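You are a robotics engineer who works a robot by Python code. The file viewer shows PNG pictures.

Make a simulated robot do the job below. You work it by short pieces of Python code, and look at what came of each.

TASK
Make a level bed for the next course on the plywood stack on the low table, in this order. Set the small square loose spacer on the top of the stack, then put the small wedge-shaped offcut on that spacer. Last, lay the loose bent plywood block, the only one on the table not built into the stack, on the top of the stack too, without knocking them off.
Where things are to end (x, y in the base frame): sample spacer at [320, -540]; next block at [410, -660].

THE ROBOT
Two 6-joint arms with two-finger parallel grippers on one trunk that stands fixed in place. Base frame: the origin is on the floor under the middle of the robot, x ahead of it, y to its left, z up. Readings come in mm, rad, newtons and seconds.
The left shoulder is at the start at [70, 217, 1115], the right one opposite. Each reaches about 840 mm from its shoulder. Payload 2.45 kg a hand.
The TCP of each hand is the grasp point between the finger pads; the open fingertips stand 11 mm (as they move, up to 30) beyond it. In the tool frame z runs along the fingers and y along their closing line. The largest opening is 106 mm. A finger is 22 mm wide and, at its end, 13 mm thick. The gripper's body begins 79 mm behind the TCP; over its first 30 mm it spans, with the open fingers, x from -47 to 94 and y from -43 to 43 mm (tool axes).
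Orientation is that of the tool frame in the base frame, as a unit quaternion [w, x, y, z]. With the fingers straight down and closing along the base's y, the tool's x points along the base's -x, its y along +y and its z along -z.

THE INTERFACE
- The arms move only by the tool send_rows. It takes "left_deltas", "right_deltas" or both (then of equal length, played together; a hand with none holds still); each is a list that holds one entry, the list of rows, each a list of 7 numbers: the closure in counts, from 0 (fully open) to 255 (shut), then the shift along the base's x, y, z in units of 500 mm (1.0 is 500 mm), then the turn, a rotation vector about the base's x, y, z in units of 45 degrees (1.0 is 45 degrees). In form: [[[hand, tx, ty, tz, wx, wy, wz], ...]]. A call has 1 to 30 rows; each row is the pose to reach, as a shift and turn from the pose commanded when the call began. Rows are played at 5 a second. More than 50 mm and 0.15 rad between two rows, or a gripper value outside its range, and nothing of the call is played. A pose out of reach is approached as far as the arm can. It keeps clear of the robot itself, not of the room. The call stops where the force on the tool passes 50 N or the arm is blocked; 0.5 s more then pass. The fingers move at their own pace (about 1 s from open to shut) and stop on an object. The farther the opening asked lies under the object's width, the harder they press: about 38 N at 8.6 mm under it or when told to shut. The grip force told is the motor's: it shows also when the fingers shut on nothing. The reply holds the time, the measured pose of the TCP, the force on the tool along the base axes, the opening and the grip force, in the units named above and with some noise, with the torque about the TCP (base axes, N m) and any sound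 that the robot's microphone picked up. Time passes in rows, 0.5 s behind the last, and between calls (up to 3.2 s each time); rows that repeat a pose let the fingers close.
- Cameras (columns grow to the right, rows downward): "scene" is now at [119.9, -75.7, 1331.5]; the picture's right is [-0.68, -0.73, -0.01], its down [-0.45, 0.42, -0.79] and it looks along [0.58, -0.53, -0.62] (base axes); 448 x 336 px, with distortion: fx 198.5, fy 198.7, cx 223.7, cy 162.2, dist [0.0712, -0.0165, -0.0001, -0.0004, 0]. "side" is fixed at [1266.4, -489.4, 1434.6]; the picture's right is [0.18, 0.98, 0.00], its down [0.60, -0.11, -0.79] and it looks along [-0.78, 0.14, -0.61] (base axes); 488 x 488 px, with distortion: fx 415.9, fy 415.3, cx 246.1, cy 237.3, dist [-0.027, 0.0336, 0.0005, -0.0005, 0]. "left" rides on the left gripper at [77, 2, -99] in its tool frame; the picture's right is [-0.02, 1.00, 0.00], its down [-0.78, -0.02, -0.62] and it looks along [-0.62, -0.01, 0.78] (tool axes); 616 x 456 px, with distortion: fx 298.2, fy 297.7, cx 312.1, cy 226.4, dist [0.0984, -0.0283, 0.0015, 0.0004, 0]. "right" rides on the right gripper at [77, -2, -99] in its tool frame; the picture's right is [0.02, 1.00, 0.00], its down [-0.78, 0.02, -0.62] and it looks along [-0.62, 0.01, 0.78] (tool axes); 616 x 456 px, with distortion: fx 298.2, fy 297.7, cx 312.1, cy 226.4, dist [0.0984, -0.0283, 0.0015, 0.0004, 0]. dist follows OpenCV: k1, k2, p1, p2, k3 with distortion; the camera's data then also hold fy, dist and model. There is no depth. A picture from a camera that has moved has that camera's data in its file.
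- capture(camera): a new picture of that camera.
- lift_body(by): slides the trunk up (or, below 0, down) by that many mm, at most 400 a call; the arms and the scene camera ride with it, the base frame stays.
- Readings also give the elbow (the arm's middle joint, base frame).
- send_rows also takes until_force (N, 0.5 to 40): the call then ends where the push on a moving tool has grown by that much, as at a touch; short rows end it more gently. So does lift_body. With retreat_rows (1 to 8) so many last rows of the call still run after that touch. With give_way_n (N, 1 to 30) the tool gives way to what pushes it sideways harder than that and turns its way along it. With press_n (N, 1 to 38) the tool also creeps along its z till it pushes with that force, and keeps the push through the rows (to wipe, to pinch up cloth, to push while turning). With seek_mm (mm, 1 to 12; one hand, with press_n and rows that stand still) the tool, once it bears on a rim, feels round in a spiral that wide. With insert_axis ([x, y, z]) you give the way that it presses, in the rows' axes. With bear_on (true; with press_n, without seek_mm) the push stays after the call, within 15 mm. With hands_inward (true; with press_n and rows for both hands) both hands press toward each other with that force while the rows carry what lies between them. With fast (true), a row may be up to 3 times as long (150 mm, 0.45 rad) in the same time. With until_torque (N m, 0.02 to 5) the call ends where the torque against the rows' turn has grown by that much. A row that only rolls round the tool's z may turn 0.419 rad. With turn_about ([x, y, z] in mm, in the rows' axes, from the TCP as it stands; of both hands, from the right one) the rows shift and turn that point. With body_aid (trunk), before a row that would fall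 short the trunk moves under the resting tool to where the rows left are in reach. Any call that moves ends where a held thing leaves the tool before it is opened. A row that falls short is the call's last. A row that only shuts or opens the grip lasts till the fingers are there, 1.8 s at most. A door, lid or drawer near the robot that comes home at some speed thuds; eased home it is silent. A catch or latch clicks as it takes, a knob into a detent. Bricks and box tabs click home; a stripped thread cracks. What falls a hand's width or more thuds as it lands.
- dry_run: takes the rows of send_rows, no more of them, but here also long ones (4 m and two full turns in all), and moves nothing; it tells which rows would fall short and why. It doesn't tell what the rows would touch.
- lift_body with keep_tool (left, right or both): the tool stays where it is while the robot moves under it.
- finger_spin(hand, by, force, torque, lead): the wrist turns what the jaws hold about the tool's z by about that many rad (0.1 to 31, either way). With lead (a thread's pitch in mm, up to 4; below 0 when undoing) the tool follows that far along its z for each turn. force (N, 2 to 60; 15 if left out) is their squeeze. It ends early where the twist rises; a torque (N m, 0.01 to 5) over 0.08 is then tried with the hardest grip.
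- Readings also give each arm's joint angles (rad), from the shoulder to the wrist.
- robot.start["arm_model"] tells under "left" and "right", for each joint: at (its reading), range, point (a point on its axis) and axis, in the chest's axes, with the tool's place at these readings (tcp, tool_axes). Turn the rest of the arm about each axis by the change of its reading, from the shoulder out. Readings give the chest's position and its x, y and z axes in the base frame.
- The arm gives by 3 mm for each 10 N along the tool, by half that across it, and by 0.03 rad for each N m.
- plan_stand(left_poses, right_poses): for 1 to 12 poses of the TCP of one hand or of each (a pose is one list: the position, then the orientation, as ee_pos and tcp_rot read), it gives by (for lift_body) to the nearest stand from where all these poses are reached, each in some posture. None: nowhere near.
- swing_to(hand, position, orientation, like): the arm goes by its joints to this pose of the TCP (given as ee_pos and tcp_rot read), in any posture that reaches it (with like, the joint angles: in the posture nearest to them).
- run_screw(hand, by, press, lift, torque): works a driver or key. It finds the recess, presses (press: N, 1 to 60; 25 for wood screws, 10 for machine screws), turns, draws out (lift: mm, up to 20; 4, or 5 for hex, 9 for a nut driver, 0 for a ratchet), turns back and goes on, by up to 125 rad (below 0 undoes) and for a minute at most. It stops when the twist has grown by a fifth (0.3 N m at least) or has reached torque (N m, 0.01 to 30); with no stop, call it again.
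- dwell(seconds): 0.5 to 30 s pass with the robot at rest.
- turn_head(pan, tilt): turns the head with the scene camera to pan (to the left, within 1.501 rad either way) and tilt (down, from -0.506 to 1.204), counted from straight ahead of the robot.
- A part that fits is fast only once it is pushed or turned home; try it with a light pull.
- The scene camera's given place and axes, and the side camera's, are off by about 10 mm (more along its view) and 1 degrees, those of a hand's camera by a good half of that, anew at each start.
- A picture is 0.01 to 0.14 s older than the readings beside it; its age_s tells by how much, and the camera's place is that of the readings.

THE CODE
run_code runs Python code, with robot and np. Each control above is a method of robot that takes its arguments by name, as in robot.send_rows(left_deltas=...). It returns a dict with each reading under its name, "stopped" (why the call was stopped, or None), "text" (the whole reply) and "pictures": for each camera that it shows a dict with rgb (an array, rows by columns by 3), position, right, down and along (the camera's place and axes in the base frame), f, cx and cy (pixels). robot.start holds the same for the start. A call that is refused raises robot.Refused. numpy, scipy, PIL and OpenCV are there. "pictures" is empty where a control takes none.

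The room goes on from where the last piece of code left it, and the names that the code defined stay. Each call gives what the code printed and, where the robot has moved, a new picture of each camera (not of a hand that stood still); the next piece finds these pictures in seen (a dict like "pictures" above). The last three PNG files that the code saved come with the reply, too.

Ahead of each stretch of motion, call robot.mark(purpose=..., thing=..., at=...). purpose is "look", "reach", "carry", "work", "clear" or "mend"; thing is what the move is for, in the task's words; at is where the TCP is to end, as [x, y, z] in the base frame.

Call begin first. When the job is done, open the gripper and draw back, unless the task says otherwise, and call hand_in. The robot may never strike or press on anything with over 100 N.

Request:
begin()

```text
The code runs in /workdir/runs/start0.
time_s: 0.0
left_ee_pos: [605.3, -33.3, 1098.1]
left_tcp_rot: [0.0, 0.003, 1.0, -0.001]
left_wrist_force: [-0.3, 0.0, 0.1]
left_moment: [-0.01, 0.0, 0.01]
left_finger_gap: 106.1
left_gripper_force: 0.1
left_joint angles: [1.89, -0.4, 0.0, 0.063, 0.14, -1.925, 0.426]
left_elbow: [321.3, 99.0, 1229.8]
right_ee_pos: [214.1, -306.3, 1146.4]
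right_tcp_rot: [0.001, 0.003, 1.0, 0.001]
right_wrist_force: [0.3, -0.1, -0.7]
right_moment: [0.0, -0.01, 0.02]
right_finger_gap: 105.9
right_gripper_force: 0.0
right_joint angles: [0.86, 2.145, 0.0, 2.335, 2.525, -1.88, 0.658]
right_elbow: [-33.7, -466.1, 1246.1]
trunk travel left (down, up): [-588.0, 352.0]
chest position: [-2.8, -7.9, 1115.0]
chest axes: [[1.0, -0.0008, 0.0017], [0.0008, 1.0, 0.0065], [-0.0017, -0.0065, 1.0]]
head pan, tilt: [-0.749, 0.66]
at 0 s; pictures: scene, right, left, side
```

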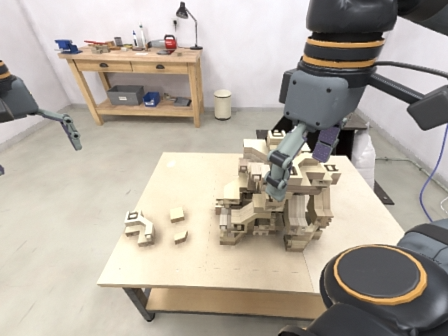

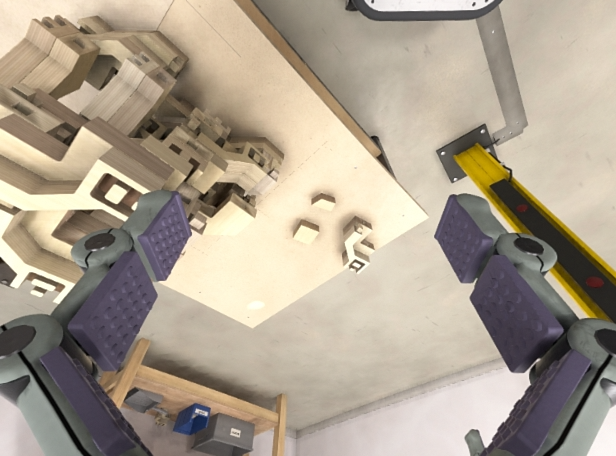

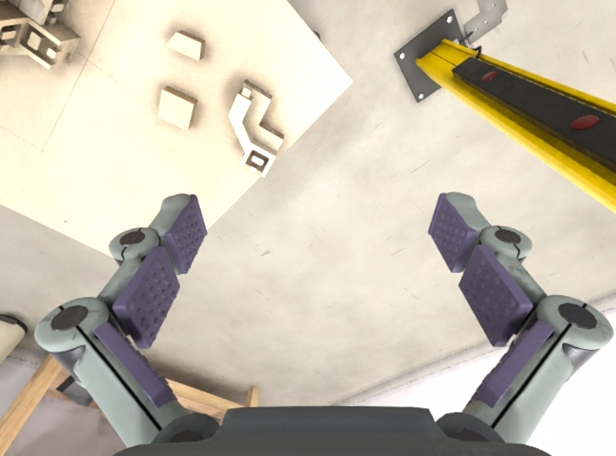

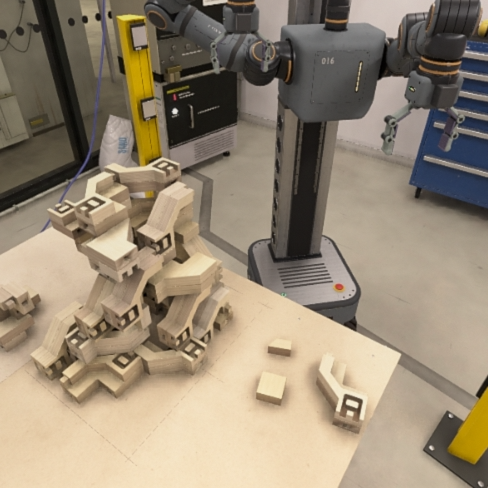

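```python
import cv2, pickle
from PIL import Image
S=robot.start
print(S.keys())
print(S['arm_model'])
for k,p in S['pictures'].items():
    print(k,{a:(b if a!='rgb' else b.shape) for a,b in p.items()})
def up(p,name,box=None,s=3):
    im=Image.fromarray(p['rgb'] if isinstance(p,dict) else p)
    if box: im=im.crop(box)
    im=im.resize((int(im.width*s),int(im.height*s)),Image.BICUBIC); im.save(name)
P0=S['pictures']
up(P0['side'],'a.png',(0,130,420,488),3)
up(P0['scene'],'b.png',(90,110,400,310),4)
up(P0['right'],'c.png',(0,0,440,340),3)
```

```text
dict_keys(['stopped', 'text', 'time_s', 'left_ee_pos', 'left_tcp_rot', 'left_wrist_force', 'left_moment', 'left_finger_gap', 'left_gripper_force', 'left_joint angles', 'left_elbow', 'right_ee_pos', 'right_tcp_rot', 'right_wrist_force', 'right_moment', 'right_finger_gap', 'right_gripper_force', 'right_joint angles', 'right_elbow', 'trunk travel left (down, up)', 'chest position', 'chest axes', 'head pan, tilt', 'pictures', 'arm_model'])
{'left': {'at': [1.89054, -0.39898, 0.0, 0.06266, 0.1391, -1.92457, 0.42499], 'range': [[-1.15192, 2.96706], [-0.40143, 2.56563], [0.0, 0.0], [0.03491, 2.51327], [-2.86234, 2.86234], [-2.00713, 0.95993], [-3.00197, 3.00197]], 'point': [[71.9, 154.9, -1.4], [71.9, 223.9, -1.8], [150.0, 189.4, 24.2], [323.1, 109.0, 112.8], [422.1, 68.4, 121.4], [609.3, -16.1, 198.0], [609.1, -16.9, 143.0]], 'axis': [[0.0, -1.0, 0.0065], [-0.3127, 0.0061, 0.9498], [0.0, 0.0, 0.0], [-0.369, -0.9222, -0.1155], [-0.8539, 0.3854, -0.3496], [-0.4163, -0.9091, 0.0146], [0.0029, 0.0147, 0.9999]], 'slides': [False, False, False, False, False, False, False], 'tcp': [608.6, -19.3, -19.0], 'tool_axes': [[-1.0, 0.0044, 0.0028], [0.0043, 0.9999, -0.0147], [-0.0029, -0.0147, -0.9999]]}, 'right': {'at': [0.85992, 2.14571, 0.0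, 2.3349, 2.52514, -1.88059, 0.65816], 'range': [[-1.15192, 2.96706], [-0.40143, 2.56563], [0.0, 0.0], [0.03491, 2.51327], [-2.86234, 2.86234], [-2.00713, 0.95993], [-3.00197, 3.00197]], 'point': [[71.9, -140.4, 0.6], [71.9, -209.5, 1.0], [35.1, -284.2, 33.2], [-31.3, -458.4, 130.8], [51.4, -416.1, 184.6], [217.3, -288.3, 249.6], [217.2, -289.0, 194.6]], 'axis': [[0.0, -1.0, 0.0065], [-0.6537, -0.0049, -0.7567], [0.0, 0.0, 0.0], [-0.6351, 0.5473, 0.5451], [0.7567, 0.5826, 0.2967], [0.6079, -0.794, 0.0085], [-0.0016, -0.012, -0.9999]], 'slides': [False, False, False, False, False, False, False], 'tcp': [216.9, -290.9, 32.7], 'tool_axes': [[-1.0, 0.0048, 0.0016], [0.0047, 0.9999, -0.012], [-0.0016, -0.012, -0.9999]]}}
scene {'position': array([ 119.9,  -75.7, 1331.5]), 'right': array([-0.6806, -0.7326, -0.0059]), 'down': array([-0.448 ,  0.4225, -0.7879]), 'along': array([ 0.5797, -0.5336, -0.6158]), 'f': 198.5, 'cx': 223.7, 'cy': 162.2, 'fy': 198.7, 'dist': array([ 0.0712, -0.0165, -0.0001, -0.0004,  0.    ]), 'model': 'radial', 'age_s': 0.108, 'rgb': (336, 448, 3)}
right {'position': array([ 134.8, -307.3, 1244.5]), 'right': array([-0.0183,  0.9999,  0.0013]), 'down': array([0.7816, 0.0135, 0.6236]), 'along': array([ 0.6235,  0.0124, -0.7818]), 'f': 298.2, 'cx': 312.1, 'cy': 226.4, 'fy': 297.7, 'dist': array([ 0.0984, -0.0283,  0.0015,  0.0004,  0.    ]), 'model': 'radial', 'age_s': 0.113, 'rgb': (456, 616, 3)}
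left {'position': array([ 527.9,  -31.3, 1197.9]), 'right': array([ 0.0273,  0.9996, -0.0018]), 'down': array([ 0.7826, -0.0202,  0.6222]), 'along': array([ 0.6219, -0.0184, -0.7829]), 'f': 298.2, 'cx': 312.1, 'cy': 226.4, 'fy': 297.7, 'dist': array([ 0.0984, -0.0283,  0.0015,  0.0004,  0.    ]), 'model': 'radial', 'age_s': 0.103, 'rgb': (456, 616, 3)}
side {'position': array([1266.4, -489.4, 1434.6]), 'right': array([0.1785, 0.9839, 0.    ]), 'down': array([ 0.601 , -0.109 , -0.7918]), 'along': array([-0.7791,  0.1414, -0.6108]), 'f': 415.9, 'cx': 246.1, 'cy': 237.3, 'fy': 415.3, 'dist': array([-0.027 ,  0.0336,  0.0005, -0.0005,  0.    ]), 'model': 'radial', 'age_s': 0.106, 'rgb': (488, 488, 3)}
at 0 s; pictures: a.png, b.png, c.png
```

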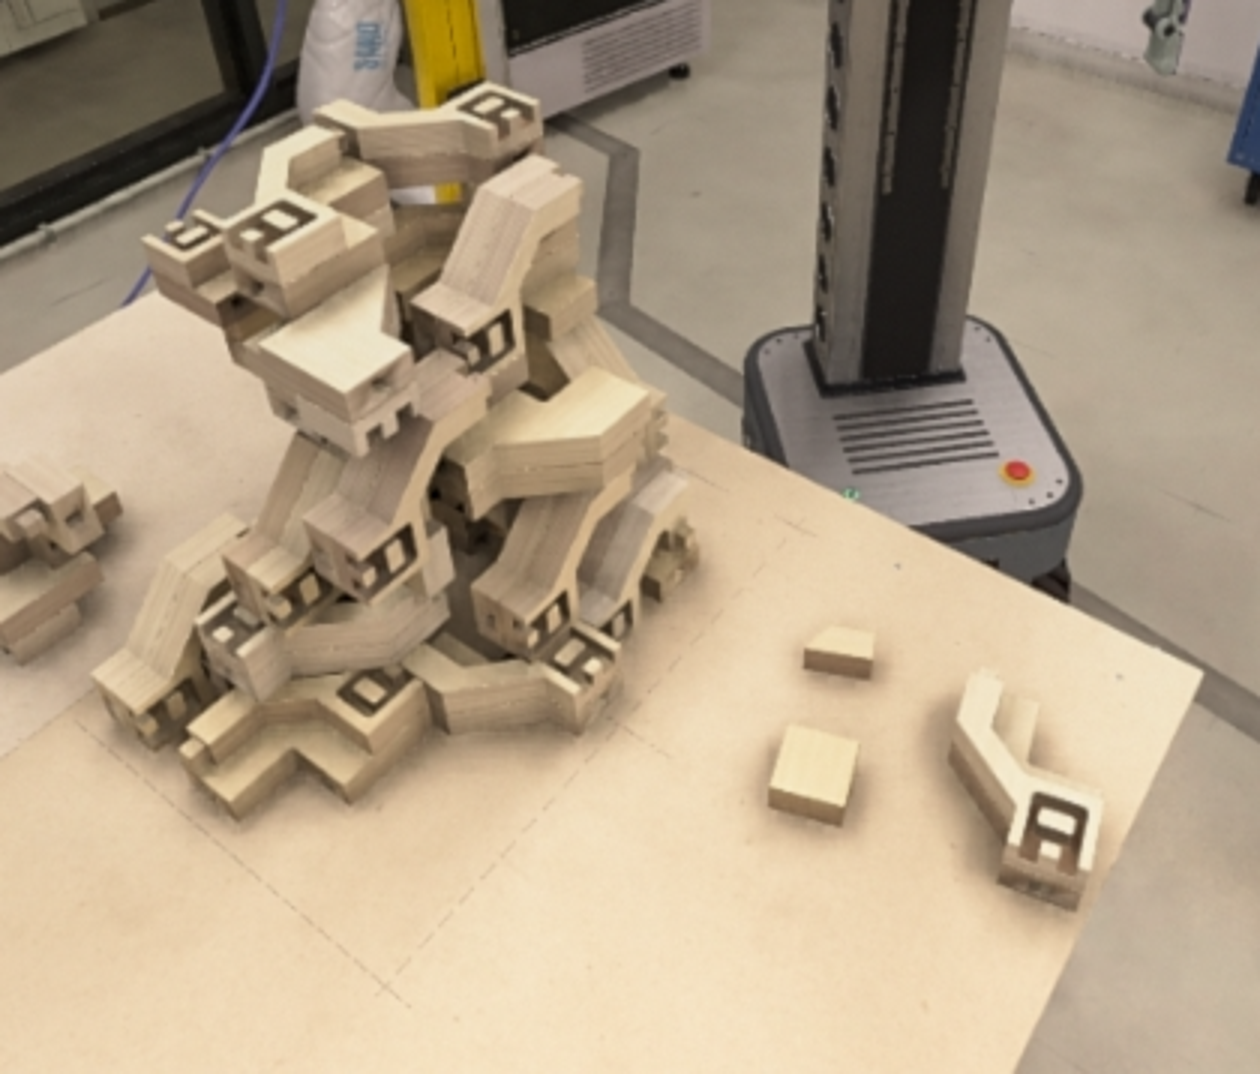

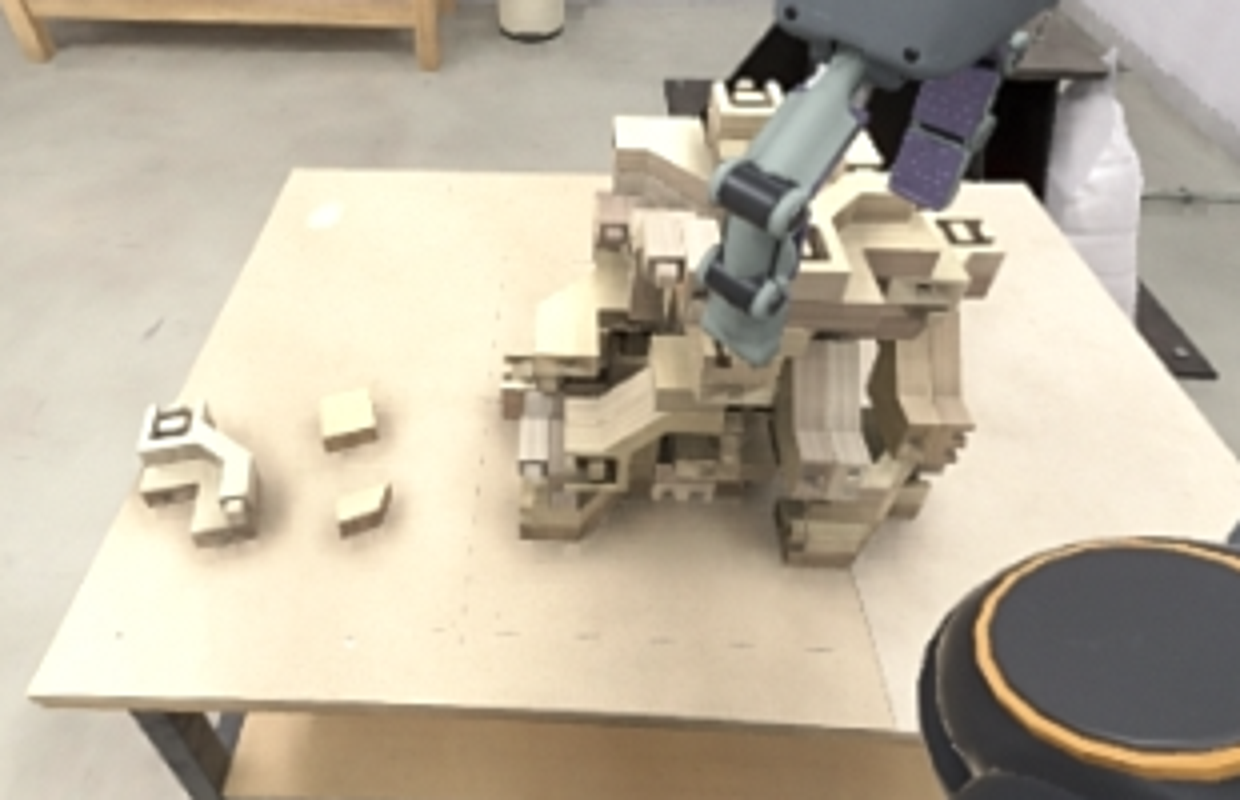

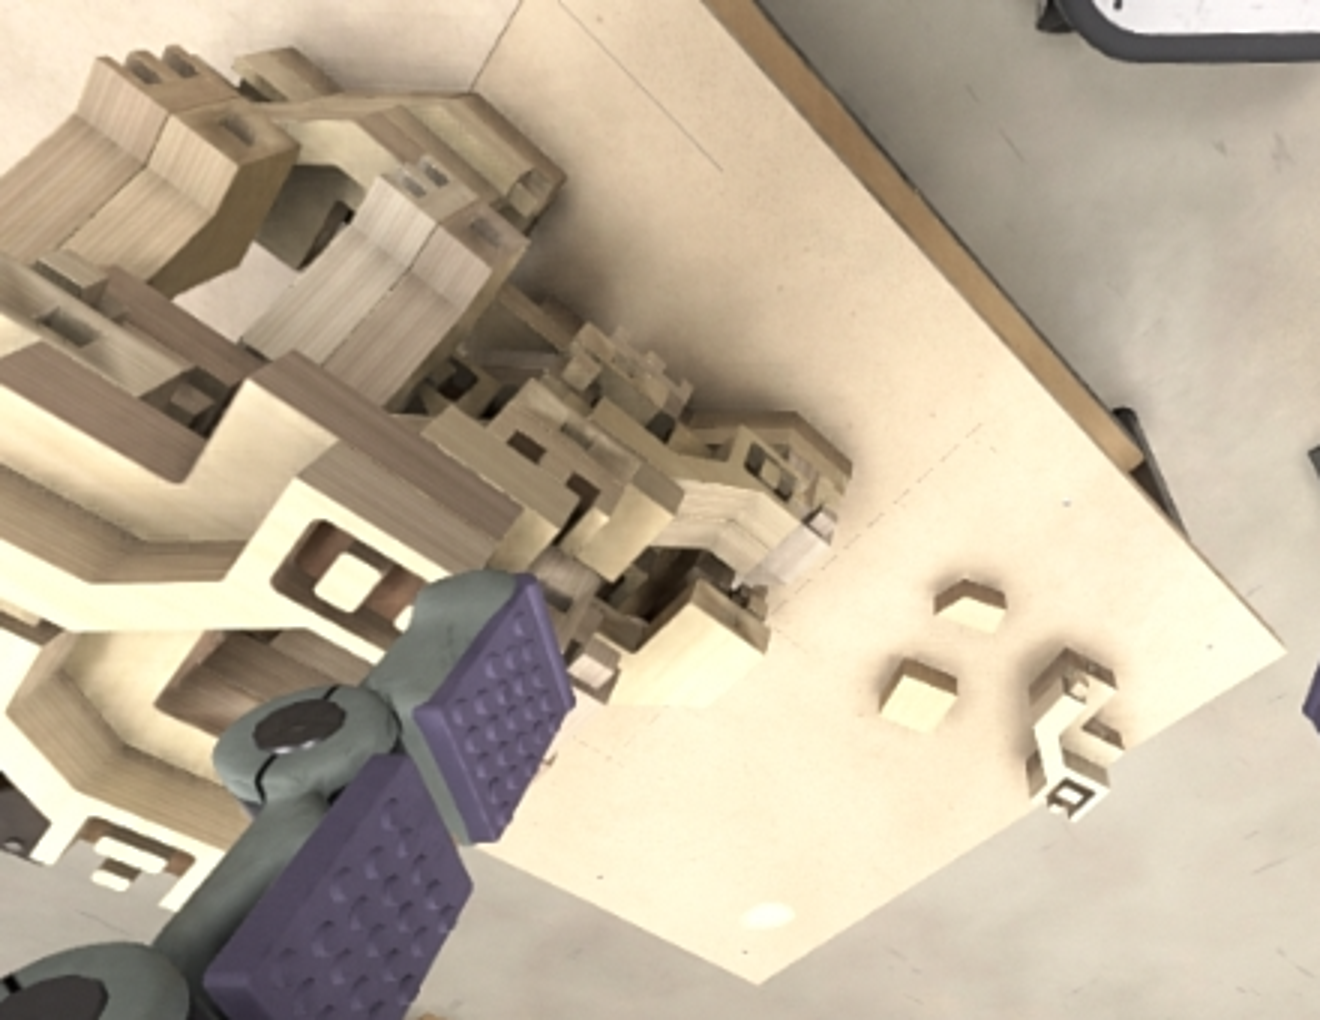

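```python
from scipy.spatial.transform import Rotation as Rot
from scipy.optimize import least_squares
def K(p): return np.array([[p['f'],0,p['cx']],[0,p['fy'],p['cy']],[0,0,1.]])
def Rm(p): return np.array([p['right'],p['down'],p['along']],float)
def ray(p,uv):
    n=cv2.undistortPoints(np.array([[uv]],float),K(p),np.array(p['dist'],float))[0,0]
    d=Rm(p).T@np.array([n[0],n[1],1]); return np.array(p['position'],float),d/np.linalg.norm(d)
def proj(p,X):
    X=np.atleast_2d(np.array(X,float)); c=(X-p['position'])@Rm(p).T
    uv,_=cv2.projectPoints(c,np.zeros(3),np.zeros(3),K(p),np.array(p['dist'],float)); return uv[:,0]
def onz(p,uv,z):
    o,d=ray(p,uv); return o+d*(z-o[2])/d[2]
def tri(*obs):
    A=np.zeros((3,3));b=np.zeros(3)
    for p,uv in obs:
        o,d=ray(p,uv);M=np.eye(3)-np.outer(d,d);A+=M;b+=M@o
    X=np.linalg.solve(A,b)
    return X.round(1),[np.round(proj(p,X)[0]-uv,1).tolist() for p,uv in obs]
from PIL import ImageDraw
def upg(p,name,box,s=6,step=10,pts=None):
    im=Image.fromarray(p['rgb']).crop(box); im=im.resize((int(im.width*s),int(im.height*s)),Image.BICUBIC)
    d=ImageDraw.Draw(im,'RGBA')
    for x in range((box[0]//step+1)*step,box[2],step):
        X=(x-box[0]+.5)*s; d.line([(X,0),(X,8)],fill=(255,0,0,255)); d.text((X+2,8),str(x),fill=(255,0,0,255))
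        for y in range((box[1]//step+1)*step,box[3],step):
            Y=(y-box[1]+.5)*s; d.ellipse([X-1,Y-1,X+1,Y+1],fill=(0,0,255,160))
    for y in range((box[1]//step+1)*step,box[3],step):
        Y=(y-box[1]+.5)*s; d.line([(0,Y),(8,Y)],fill=(255,0,0,255)); d.text((10,Y-5),str(y),fill=(255,0,0,255))
    if pts is not None:
        for i,(u,v) in enumerate(proj(p,pts)):
            X=(u-box[0]+.5)*s;Y=(v-box[1]+.5)*s
            d.ellipse([X-3,Y-3,X+3,Y+3],fill=(0,200,0,255)); d.text((X+4,Y),str(i),fill=(0,120,0,255))
    im.save(name)
upg(P0['left'],'a.png',(140,20,370,190),6)
upg(P0['side'],'b.png',(240,320,410,450),8)
upg(P0['right'],'c.png',(280,180,440,290),8)
```

```text
at 0 s; pictures: a.png, b.png, c.png
```

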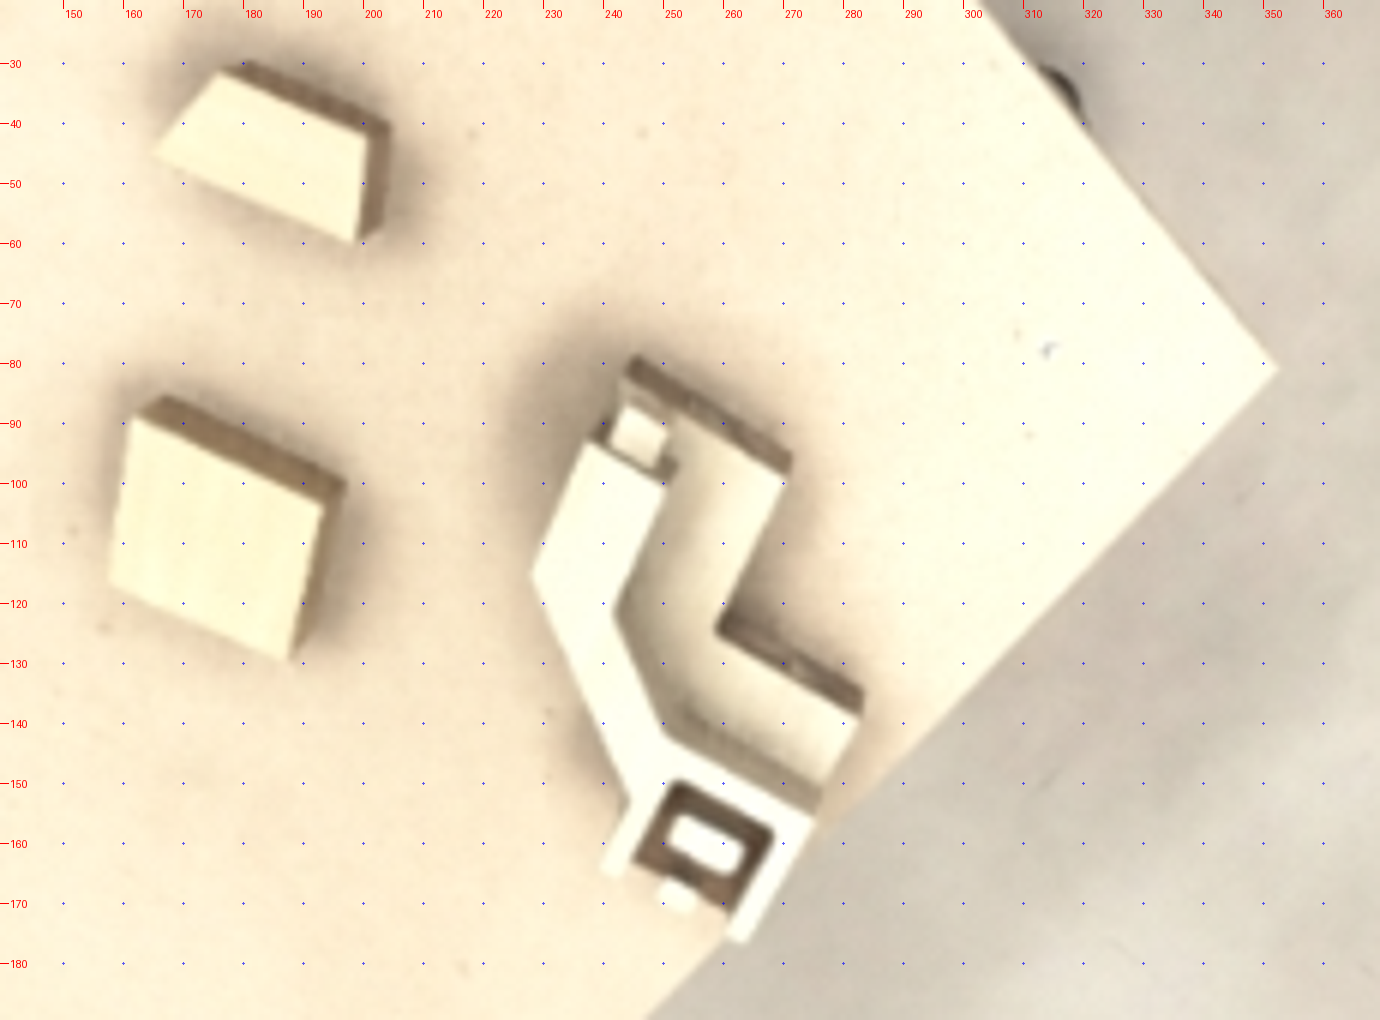

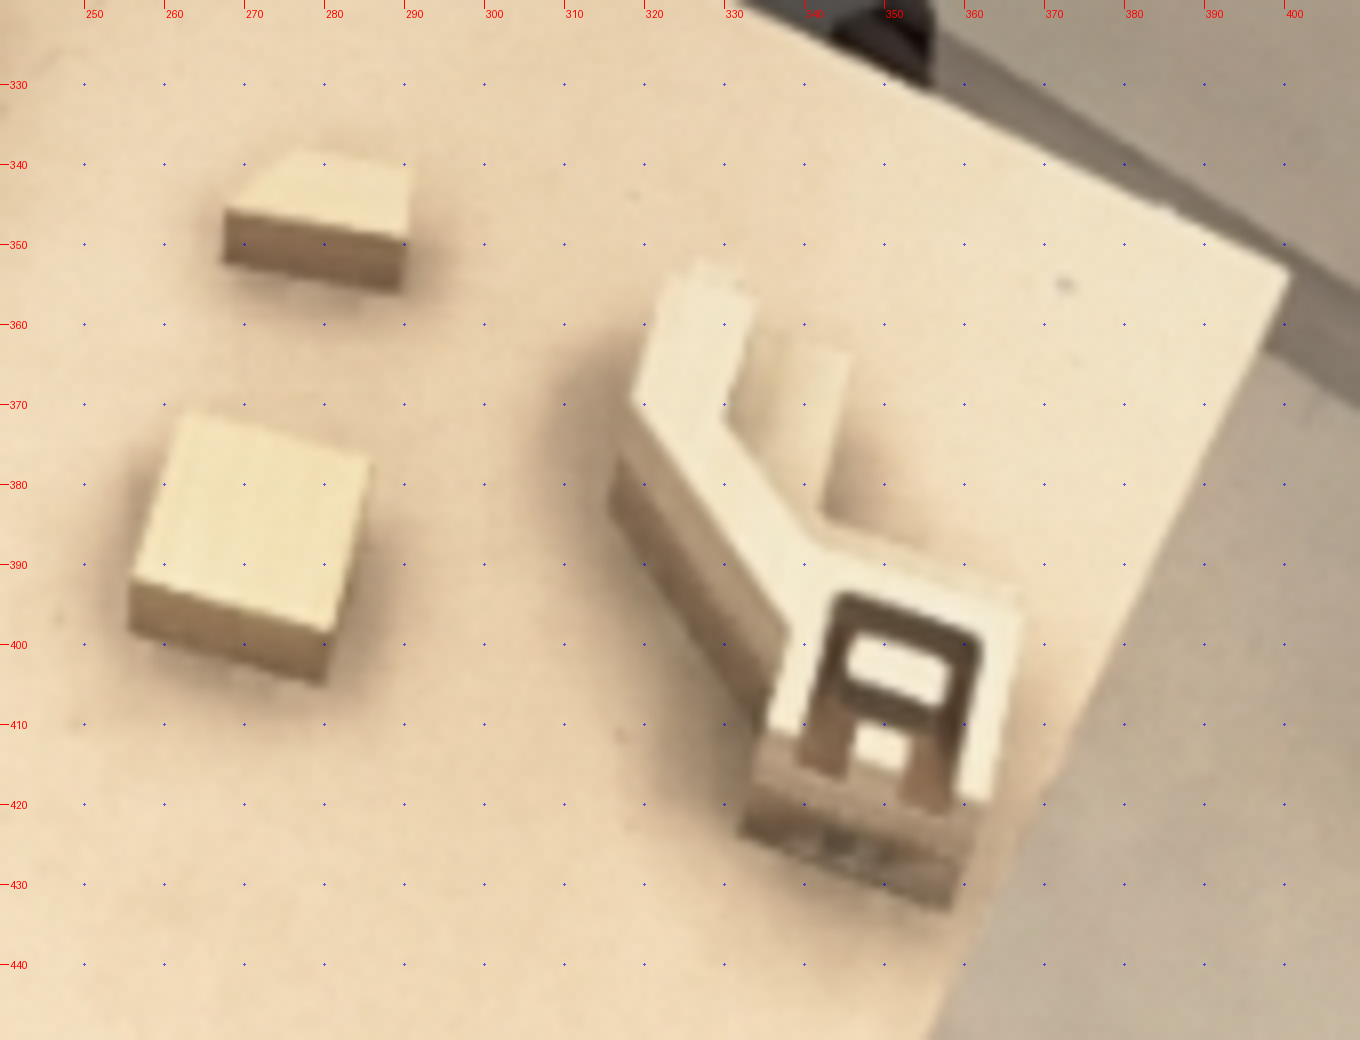

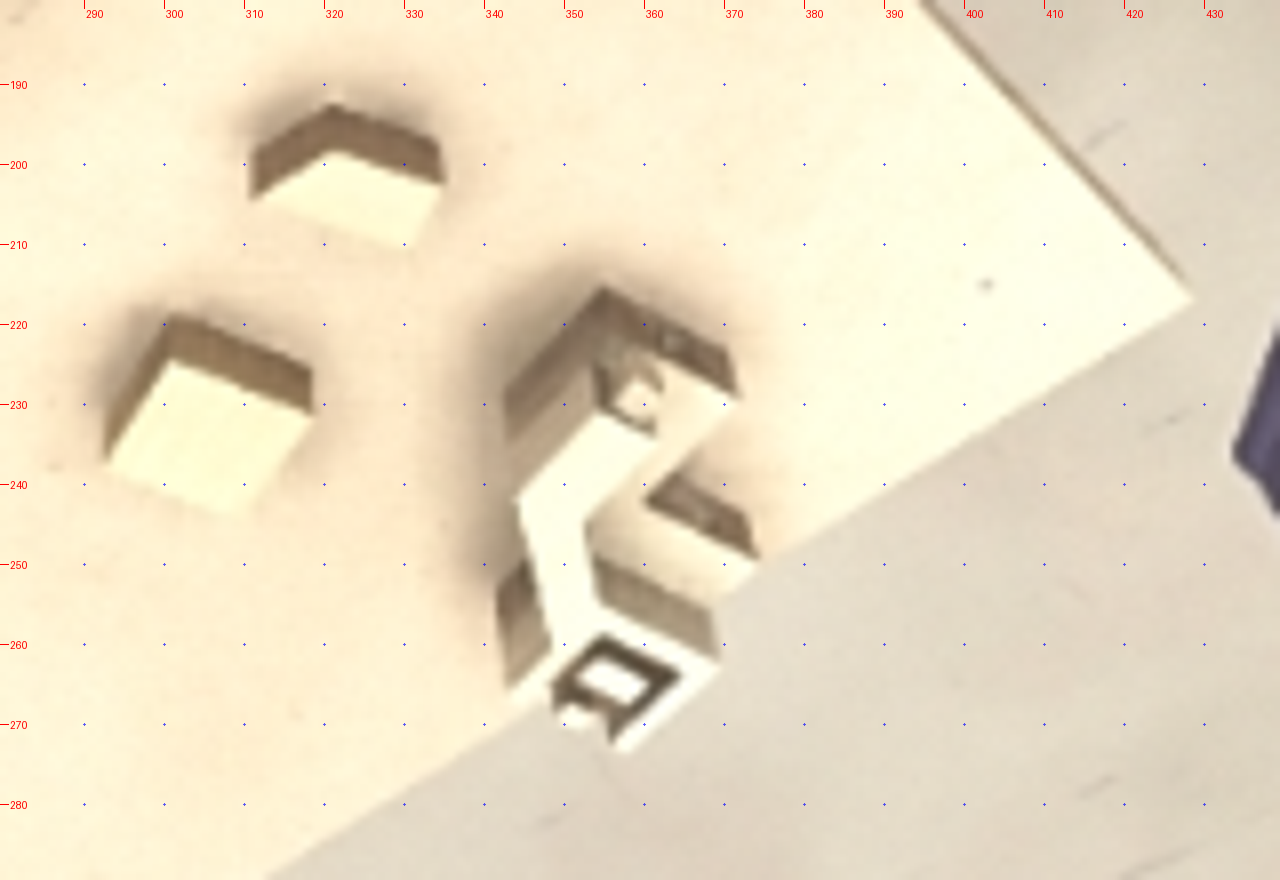

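```python
L,R_,Sd,Sc=P0['left'],P0['right'],P0['side'],P0['scene']
F={
'tabc':dict(left=(352.5,81),right=(428.5,216.8),side=(400.7,353.2),scene=(96.6,283.5)),
'speck':dict(left=(314.3,77.7),right=(402.7,215),side=(372.6,355),scene=(119.3,268.2)),
'w0':dict(left=(175.8,31.3),right=(321,198.2),side=(276,338)),
'w1':dict(left=(200.7,42.3),right=(335,202.6),side=(291.3,340.3)),
'w2':dict(left=(198.7,60),right=(330.5,210.5),side=(290.3,349)),
'w3':dict(left=(164.5,44.8),right=(310.8,204.5),side=(267.6,345.2)),
's0':dict(left=(161.5,88.7),right=(300.8,224.3),side=(262,370.7)),
's1':dict(left=(193.3,103.7),right=(318.6,231.3),side=(286,376.7)),
's2':dict(left=(187.5,129.7),right=(310,244.3),side=(281.2,398.2)),
's3':dict(left=(157.3,116.3),right=(292.6,237.3),side=(256,391.3)),
'b0':dict(left=(237.2,93),right=(354.5,230.7),side=(322.5,354.5)),
'b1':dict(left=(250.3,100.5),right=(361.5,234.3),side=(333.7,357)),
'b2':dict(left=(241.7,121.3),right=(352.4,245),side=(329.8,371.5)),
'b3':dict(left=(250,142),right=(354.3,254.8),side=(341.3,387.3)),
'b4':dict(left=(275.2,156),right=(369.5,262.3),side=(367.3,395)),
'b5':dict(left=(263.2,177),right=(357.5,273.8),side=(363,419.7)),
'b6':dict(left=(239.3,164),right=(342.7,266.3),side=(335.2,410.3)),
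'b7':dict(left=(244.3,152.7),right=(348.5,260.5),side=(338.3,398)),
'b8':dict(left=(228,115),right=(344.2,241.8),side=(318.3,369.5)),
}
for k,o in F.items():
    print(k,tri(*[(P0[c],uv) for c,uv in o.items()]), tri(*[(P0[c],o[c]) for c in('left','right')]))
upg(Sd,'a.png',(35,145,215,295),7)
upg(R_,'b.png',(0,90,200,310),5)
upg(Sc,'c.png',(225,120,350,210),10)
```

```text
tabc (array([674.,  45., 522.]), [[-0.2, -6.0], [-2.4, 1.5], [4.2, 0.6], [0.8, -0.5]]) (array([684.5,  53.3, 505.6]), [[2.7, -2.3], [-2.1, 1.1]])
speck (array([667.2, -32.7, 524.6]), [[-0.4, -4.8], [-2.2, 1.7], [3.9, 0.5], [0.9, 0.0]]) (array([674.5, -27.2, 511.8]), [[2.4, -2.3], [-1.9, 1.1]])
w0 (array([ 588.7, -278.2,  551.7]), [[-2.5, -3.3], [-1.7, 0.4], [3.0, 0.9]]) (array([ 592.4, -275.1,  546.7]), [[0.9, -1.1], [-0.7, 0.6]])
w1 (array([ 603.6, -239.3,  551.5]), [[-2.5, -4.0], [-2.0, 0.7], [3.4, 1.0]]) (array([ 608.3, -235.7,  544.9]), [[1.3, -1.4], [-0.9, 0.8]])
w2 (array([ 630.7, -250. ,  552.5]), [[-2.3, -3.8], [-1.8, 0.8], [3.2, 1.0]]) (array([ 635.7, -246.9,  545.5]), [[1.3, -1.4], [-0.9, 0.8]])
w3 (array([ 608.8, -305.4,  553. ]), [[-2.9, -2.8], [-1.4, 0.3], [3.0, 1.0]]) (array([ 612.8, -302.5,  547.6]), [[0.6, -0.7], [-0.4, 0.4]])
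s0 (array([ 680.8, -335.4,  553.1]), [[-1.8, -2.5], [-1.9, 0.5], [3.3, 0.9]]) (array([ 683.9, -332. ,  550.3]), [[1.1, -1.1], [-0.7, 0.7]])
s1 (array([ 707.7, -281.8,  553.1]), [[-1.6, -2.9], [-1.8, 0.7], [3.3, 0.9]]) (array([ 712.1, -278.8,  548.3]), [[1.2, -1.3], [-0.9, 0.8]])
s2 (array([ 760.6, -307.7,  553.7]), [[-0.8, -2.5], [-2.0, 0.8], [3.2, 0.6]]) (array([ 763.3, -304.5,  551.8]), [[1.4, -1.5], [-1.0, 1.0]])
s3 (array([ 732.9, -361.3,  553.3]), [[-1.1, -2.4], [-2.0, 0.8], [3.2, 0.8]]) (array([ 735.4, -358.1,  551.4]), [[1.4, -1.5], [-0.9, 1.0]])
b0 (array([ 680.4, -181.9,  581.1]), [[-1.4, -3.6], [-2.6, 0.7], [4.0, 0.5]]) (array([ 684.2, -177.3,  578. ]), [[1.7, -1.9], [-1.3, 1.1]])
b1 (array([ 693.3, -159. ,  582.2]), [[-1.3, -3.7], [-2.1, 0.9], [3.5, 0.6]]) (array([ 698.6, -155. ,  576.4]), [[1.6, -1.7], [-1.2, 1.0]])
b2 (array([ 732.3, -182.3,  585.1]), [[-1.3, -3.1], [-2.3, 0.7], [3.9, 0.5]]) (array([ 736.4, -178.1,  581.7]), [[1.5, -1.6], [-1.1, 1.0]])
b3 (array([ 775.6, -171.6,  583.5]), [[-0.5, -3.2], [-2.1, 1.0], [3.2, 0.4]]) (array([ 780.1, -168.3,  579.5]), [[1.7, -1.9], [-1.3, 1.2]])
b4 (array([ 805.9, -121.4,  585.6]), [[-0.4, -3.6], [-2.1, 1.3], [3.5, 0.5]]) (array([ 812.8, -117.6,  578.9]), [[1.9, -2.0], [-1.4, 1.3]])
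b5 (array([ 858.2, -153.7,  585.5]), [[-0.0, -2.8], [-2.2, 1.0], [3.6, 0.2]]) (array([ 861.5, -150.2,  583.8]), [[1.8, -2.0], [-1.3, 1.3]])
b6 (array([ 826.4, -203.7,  583.3]), [[-0.4, -2.7], [-2.2, 0.9], [3.7, 0.3]]) (array([ 829.5, -200. ,  581.7]), [[1.6, -1.8], [-1.2, 1.2]])
b7 (array([ 799.7, -187.5,  583.8]), [[-0.3, -2.8], [-2.2, 0.9], [3.4, 0.3]]) (array([ 802.9, -184.1,  581.8]), [[1.7, -1.8], [-1.2, 1.2]])
b8 (array([ 720.9, -207.3,  583.5]), [[-1.2, -2.8], [-2.2, 0.6], [3.6, 0.4]]) (array([ 724. , -203.4,  581.6]), [[1.4, -1.5], [-1.0, 0.9]])
at 0 s; pictures: a.png, b.png, c.png
```

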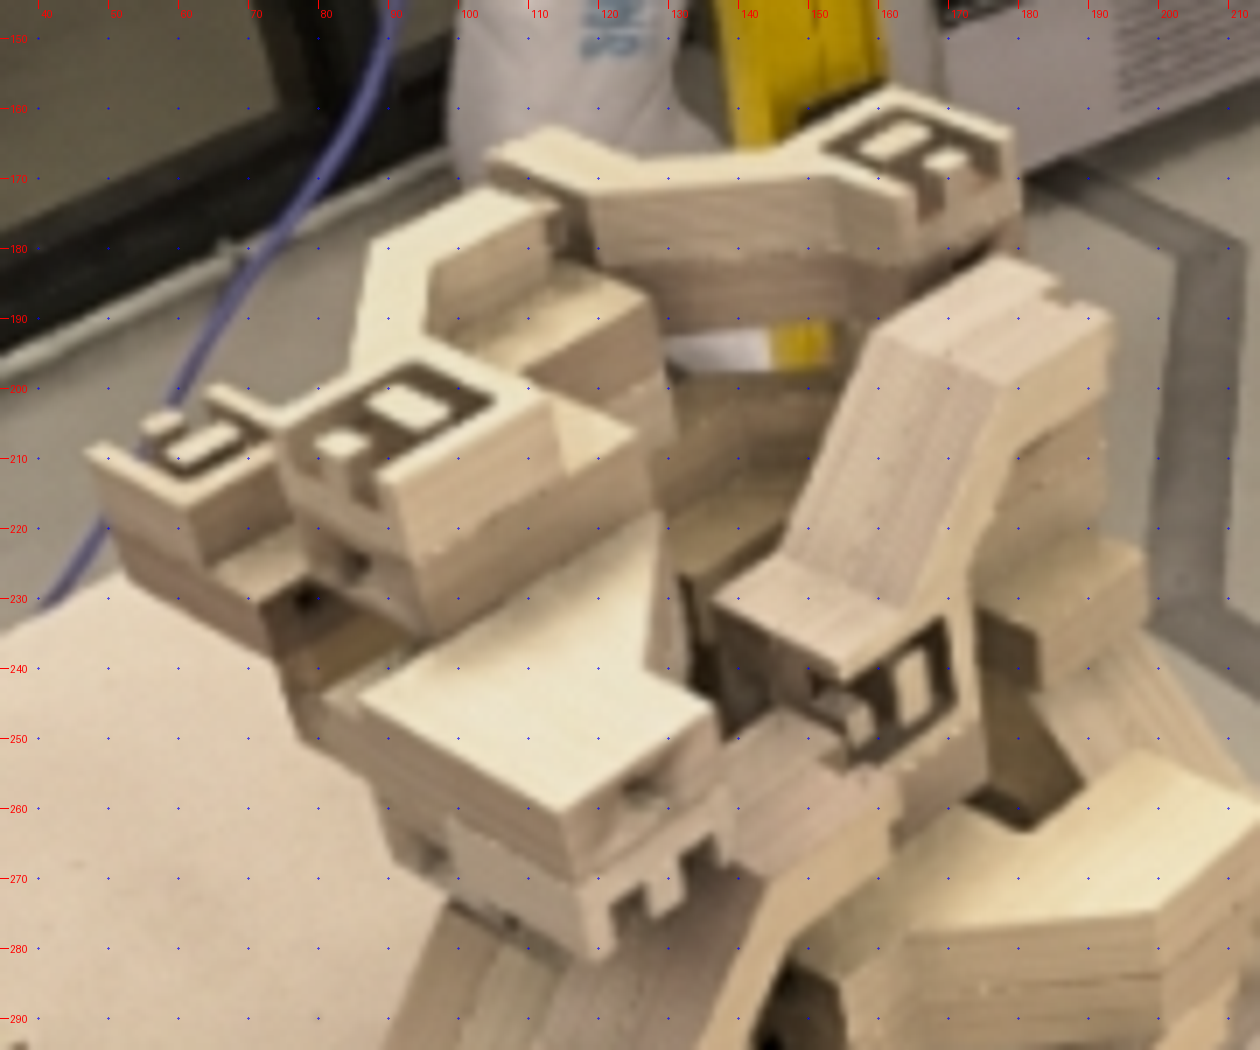

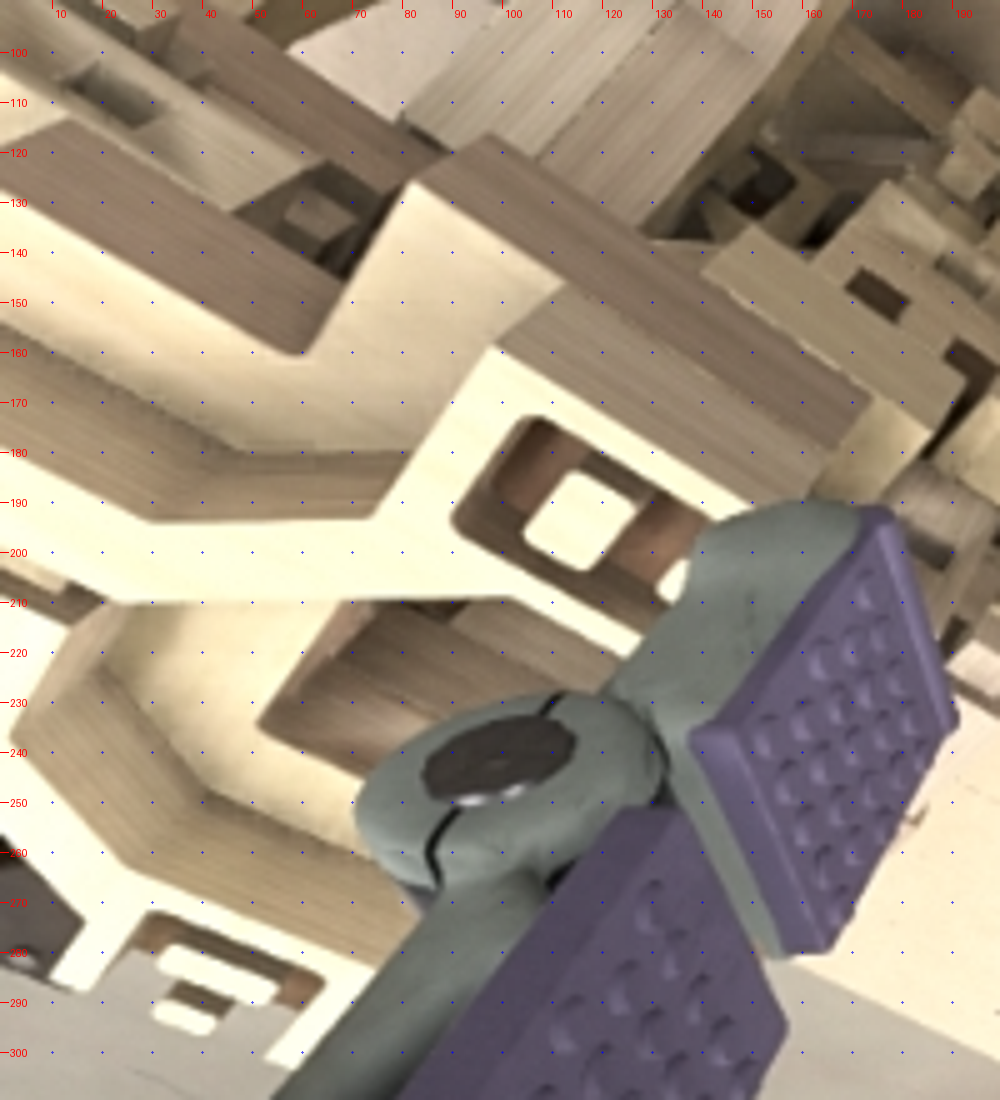

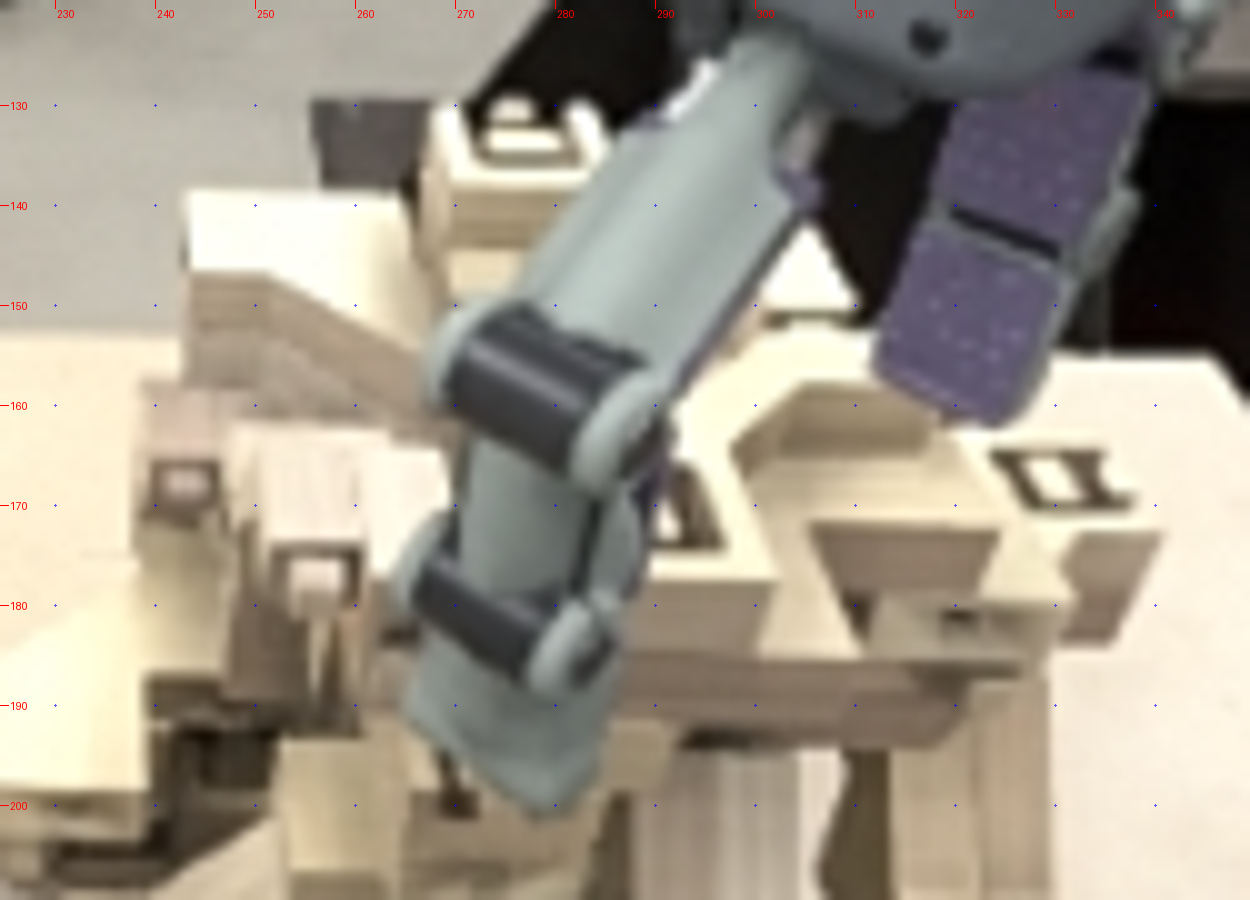

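```python
F.update({
'A4':dict(right=(98,158.5),side=(162,156.7),scene=(302.3,177.3)),
'A3':dict(right=(74,193),side=(145,166),scene=(297.5,164)),
'A2':dict(right=(30,193.7),side=(126,167.3),scene=(304.5,157.7)),
'A8':dict(right=(23,210),side=(118.5,172)),
'A7':dict(right=(102,209),side=(153.5,169.5)),
'Ai':dict(right=(115.5,193.5),side=(162.3,164.7)),
'B2':dict(right=(1.5,237),side=(96,182.5)),
'B3':dict(right=(25,263),side=(95,192)),
'Bi':dict(right=(43,284.5),side=(93,202.5),scene=(277,133.5)),
'Bj':dict(right=(36.5,293),side=(83.3,207.7),scene=(275.7,130.3)),
'tabf':dict(right=(252.7,327.5),scene=(163,152)),
})
def adj(p,d):
    q=dict(p); M=Rm(p); Rr=Rot.from_rotvec(d[3:]).as_matrix()
    M2=Rr@M; q['right'],q['down'],q['along']=M2; q['position']=np.array(p['position'])+M.T@d[:3]; return q
cams=['left','right','side','scene']
sig={'left':[6,6,6,.01,.01,.01],'right':[6,6,6,.01,.01,.01],'side':[10,10,15,.017,.017,.017],'scene':[10,10,15,.017,.017,.017]}
sig={k:np.array(v)*.7 for k,v in sig.items()}
keys=list(F)
X0=np.array([tri(*[(P0[c],uv) for c,uv in F[k].items()])[0] for k in keys])
groups=[['tabc','speck','tabf'],['w0','w1','w2','w3'],['s0','s1','s2','s3'],['b%d'%i for i in range(9)],['A4','A3','A2','A8','A7','Ai'],['B2','B3','Bi','Bj']]
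def res(x):
    D=x[:24].reshape(4,6);X=x[24:].reshape(-1,3);r=[]
    for i,c in enumerate(cams):
        q=adj(P0[c],D[i]); r+=list(D[i]/sig[c])
        idx=[j for j,k in enumerate(keys) if c in F[k]]
        r+=list(((proj(q,X[idx])-np.array([F[keys[j]][c] for j in idx]))/.5).ravel())
    for g in groups:
        z=np.array([X[keys.index(k),2] for k in g]); r+=list((z-z.mean())/.5)
    return np.array(r)
sol=least_squares(res,np.r_[np.zeros(24),X0.ravel()],loss='soft_l1',x_scale='jac')
D=dict(zip(cams,sol.x[:24].reshape(4,6)));X=dict(zip(keys,sol.x[24:].reshape(-1,3)))
np.set_printoptions(suppress=True,precision=3,linewidth=150)
print(D,np.abs(sol.fun).max(),np.sqrt((sol.fun**2).mean()))
for k in keys: print(k,X[k].round(1))
Q0={c:adj(P0[c],D[c]) for c in cams}
```

```text
{'left': array([-0.025, -0.248, -4.542, -0.01 , -0.005,  0.013]), 'right': array([ 0.436, -1.952,  3.039,  0.005,  0.005, -0.008]), 'side': array([-0.478,  1.332, -3.97 , -0.004, -0.009,  0.002]), 'scene': array([-2.122, -3.987,  2.169,  0.002, -0.001,  0.004])} 1.786519747031162 0.4094336649793709
tabc [672.8  45.1 526.8]
speck [665.8 -32.2 527. ]
w0 [ 586.9 -276.4  556.7]
w1 [ 602.2 -237.4  556.7]
w2 [ 629.4 -248.3  556.7]
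w3 [ 607.  -303.3  556.8]
s0 [ 679.3 -333.6  556.4]
s1 [ 706.4 -280.1  556.3]
s2 [ 759.4 -306.2  556.3]
s3 [ 731.6 -359.8  556.4]
b0 [ 678.8 -180.5  585.5]
b1 [ 692.1 -157.5  585.6]
b2 [ 731.2 -180.8  585.8]
b3 [ 774.7 -170.2  585.6]
b4 [ 805.7 -119.7  585.8]
b5 [ 858.  -152.2  585.7]
b6 [ 825.6 -202.4  585.5]
b7 [ 798.9 -186.2  585.6]
b8 [ 719.5 -206.   585.7]
A4 [ 280.2 -520.6  953.2]
A3 [ 321.9 -563.1  953.1]
A2 [ 323.5 -607.9  953.2]
A8 [ 344.7 -626.3  953.5]
A7 [ 343.1 -543.3  953.1]
Ai [ 322.  -520.8  953. ]
B2 [ 385.5 -673.4  952.9]
B3 [ 429.4 -671.6  953. ]
Bi [ 471.7 -671.9  952.9]
Bj [ 489.6 -689.6  952.9]
tabf [1251.9 -541.2  526.9]
at 0 s; pictures: none, as the robot has not moved
```

```python
def ortho(p,z,box,s=3,polys=(),name=None,step=20):
    x0,x1,y0,y1=box
    xs=np.arange(x0,x1,1/s);ys=np.arange(y1,y0,-1/s)
    XX,YY=np.meshgrid(xs,ys);P=np.c_[XX.ravel(),YY.ravel(),np.full(XX.size,z)]
    c=(P-p['position'])@Rm(p).T; x=c[:,0]/c[:,2];y=c[:,1]/c[:,2];r2=x*x+y*y
    k1,k2,p1,p2,_=p['dist'];g=1+k1*r2+k2*r2*r2
    u=p['f']*(x*g+2*p1*x*y+p2*(r2+2*x*x))+p['cx'];v=p['fy']*(y*g+p1*(r2+2*y*y)+2*p2*x*y)+p['cy']
    u[(c[:,2]<=0)|(r2>2.5)]=-100
    im=cv2.remap(p['rgb'],u.reshape(XX.shape).astype('f4'),v.reshape(XX.shape).astype('f4'),cv2.INTER_CUBIC)
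    im=Image.fromarray(im);d=ImageDraw.Draw(im,'RGBA')
    T=lambda x,y:((x-x0)*s,(y1-y)*s)
    for x in range(int(np.ceil(x0/step)*step),int(x1),step):
        d.text((T(x,0)[0],0),str(x),fill=(255,0,0,255))
        for y in range(int(np.ceil(y0/step)*step),int(y1),step):
            a,b=T(x,y);d.ellipse([a-1,b-1,a+1,b+1],fill=(0,0,255,200))
    for y in range(int(np.ceil(y0/step)*step),int(y1),step): d.text((0,T(0,y)[1]-5),str(y),fill=(255,0,0,255))
    for pl in polys:
        q=[T(a[0],a[1]) for a in pl];d.line(q+q[:1],fill=(0,160,0,200))
    if name: im.save(name)
    return im
u=np.array([np.cos(np.radians(-32)),np.sin(np.radians(-32))]);v=np.array([-u[1],u[0]])
for i in range(9):
    d=X['b%d'%i][:2]-X['b0'][:2];print(i,round(d@u,1),round(d@v,1))
for uv in [(243,82),(270.5,99),(258.5,124.5),(282.7,139.5)]:
    d=onz(Q0['left'],uv,556.4)[:2]-X['b0'][:2];print(round(d@u,1),round(d@v,1))
for uv in [(315.5,383),(331.7,423.5),(358.3,433.3)]:
    d=onz(Q0['side'],uv,527)[:2]-X['b0'][:2];print('s',round(d@u,1),round(d@v,1))
box=(200,600,-860,-440)
ims=[ortho(Q0[c],953,box,2) for c in('side','right')]
W=Image.new('RGB',(1600,840));W.paste(ims[0],(0,0));W.paste(ims[1],(800,0));W.save('a.png')
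upg(R_,'b.png',(60,180,220,380),5); upg(R_,'c.png',(420,180,580,380),5)
```

```text
0 0.0 0.0
1 -0.9 26.4
2 44.6 27.4
3 75.9 59.5
4 75.4 118.7
5 136.9 118.9
6 136.1 59.2
7 104.9 58.8
8 48.0 -0.1
-15.1 0.1
-15.5 59.3
44.2 59.8
46.1 119.1
s 46.6 -0.9
s 135.3 58.8
s 136.1 119.2
at 0 s; pictures: a.png, b.png, c.png
```

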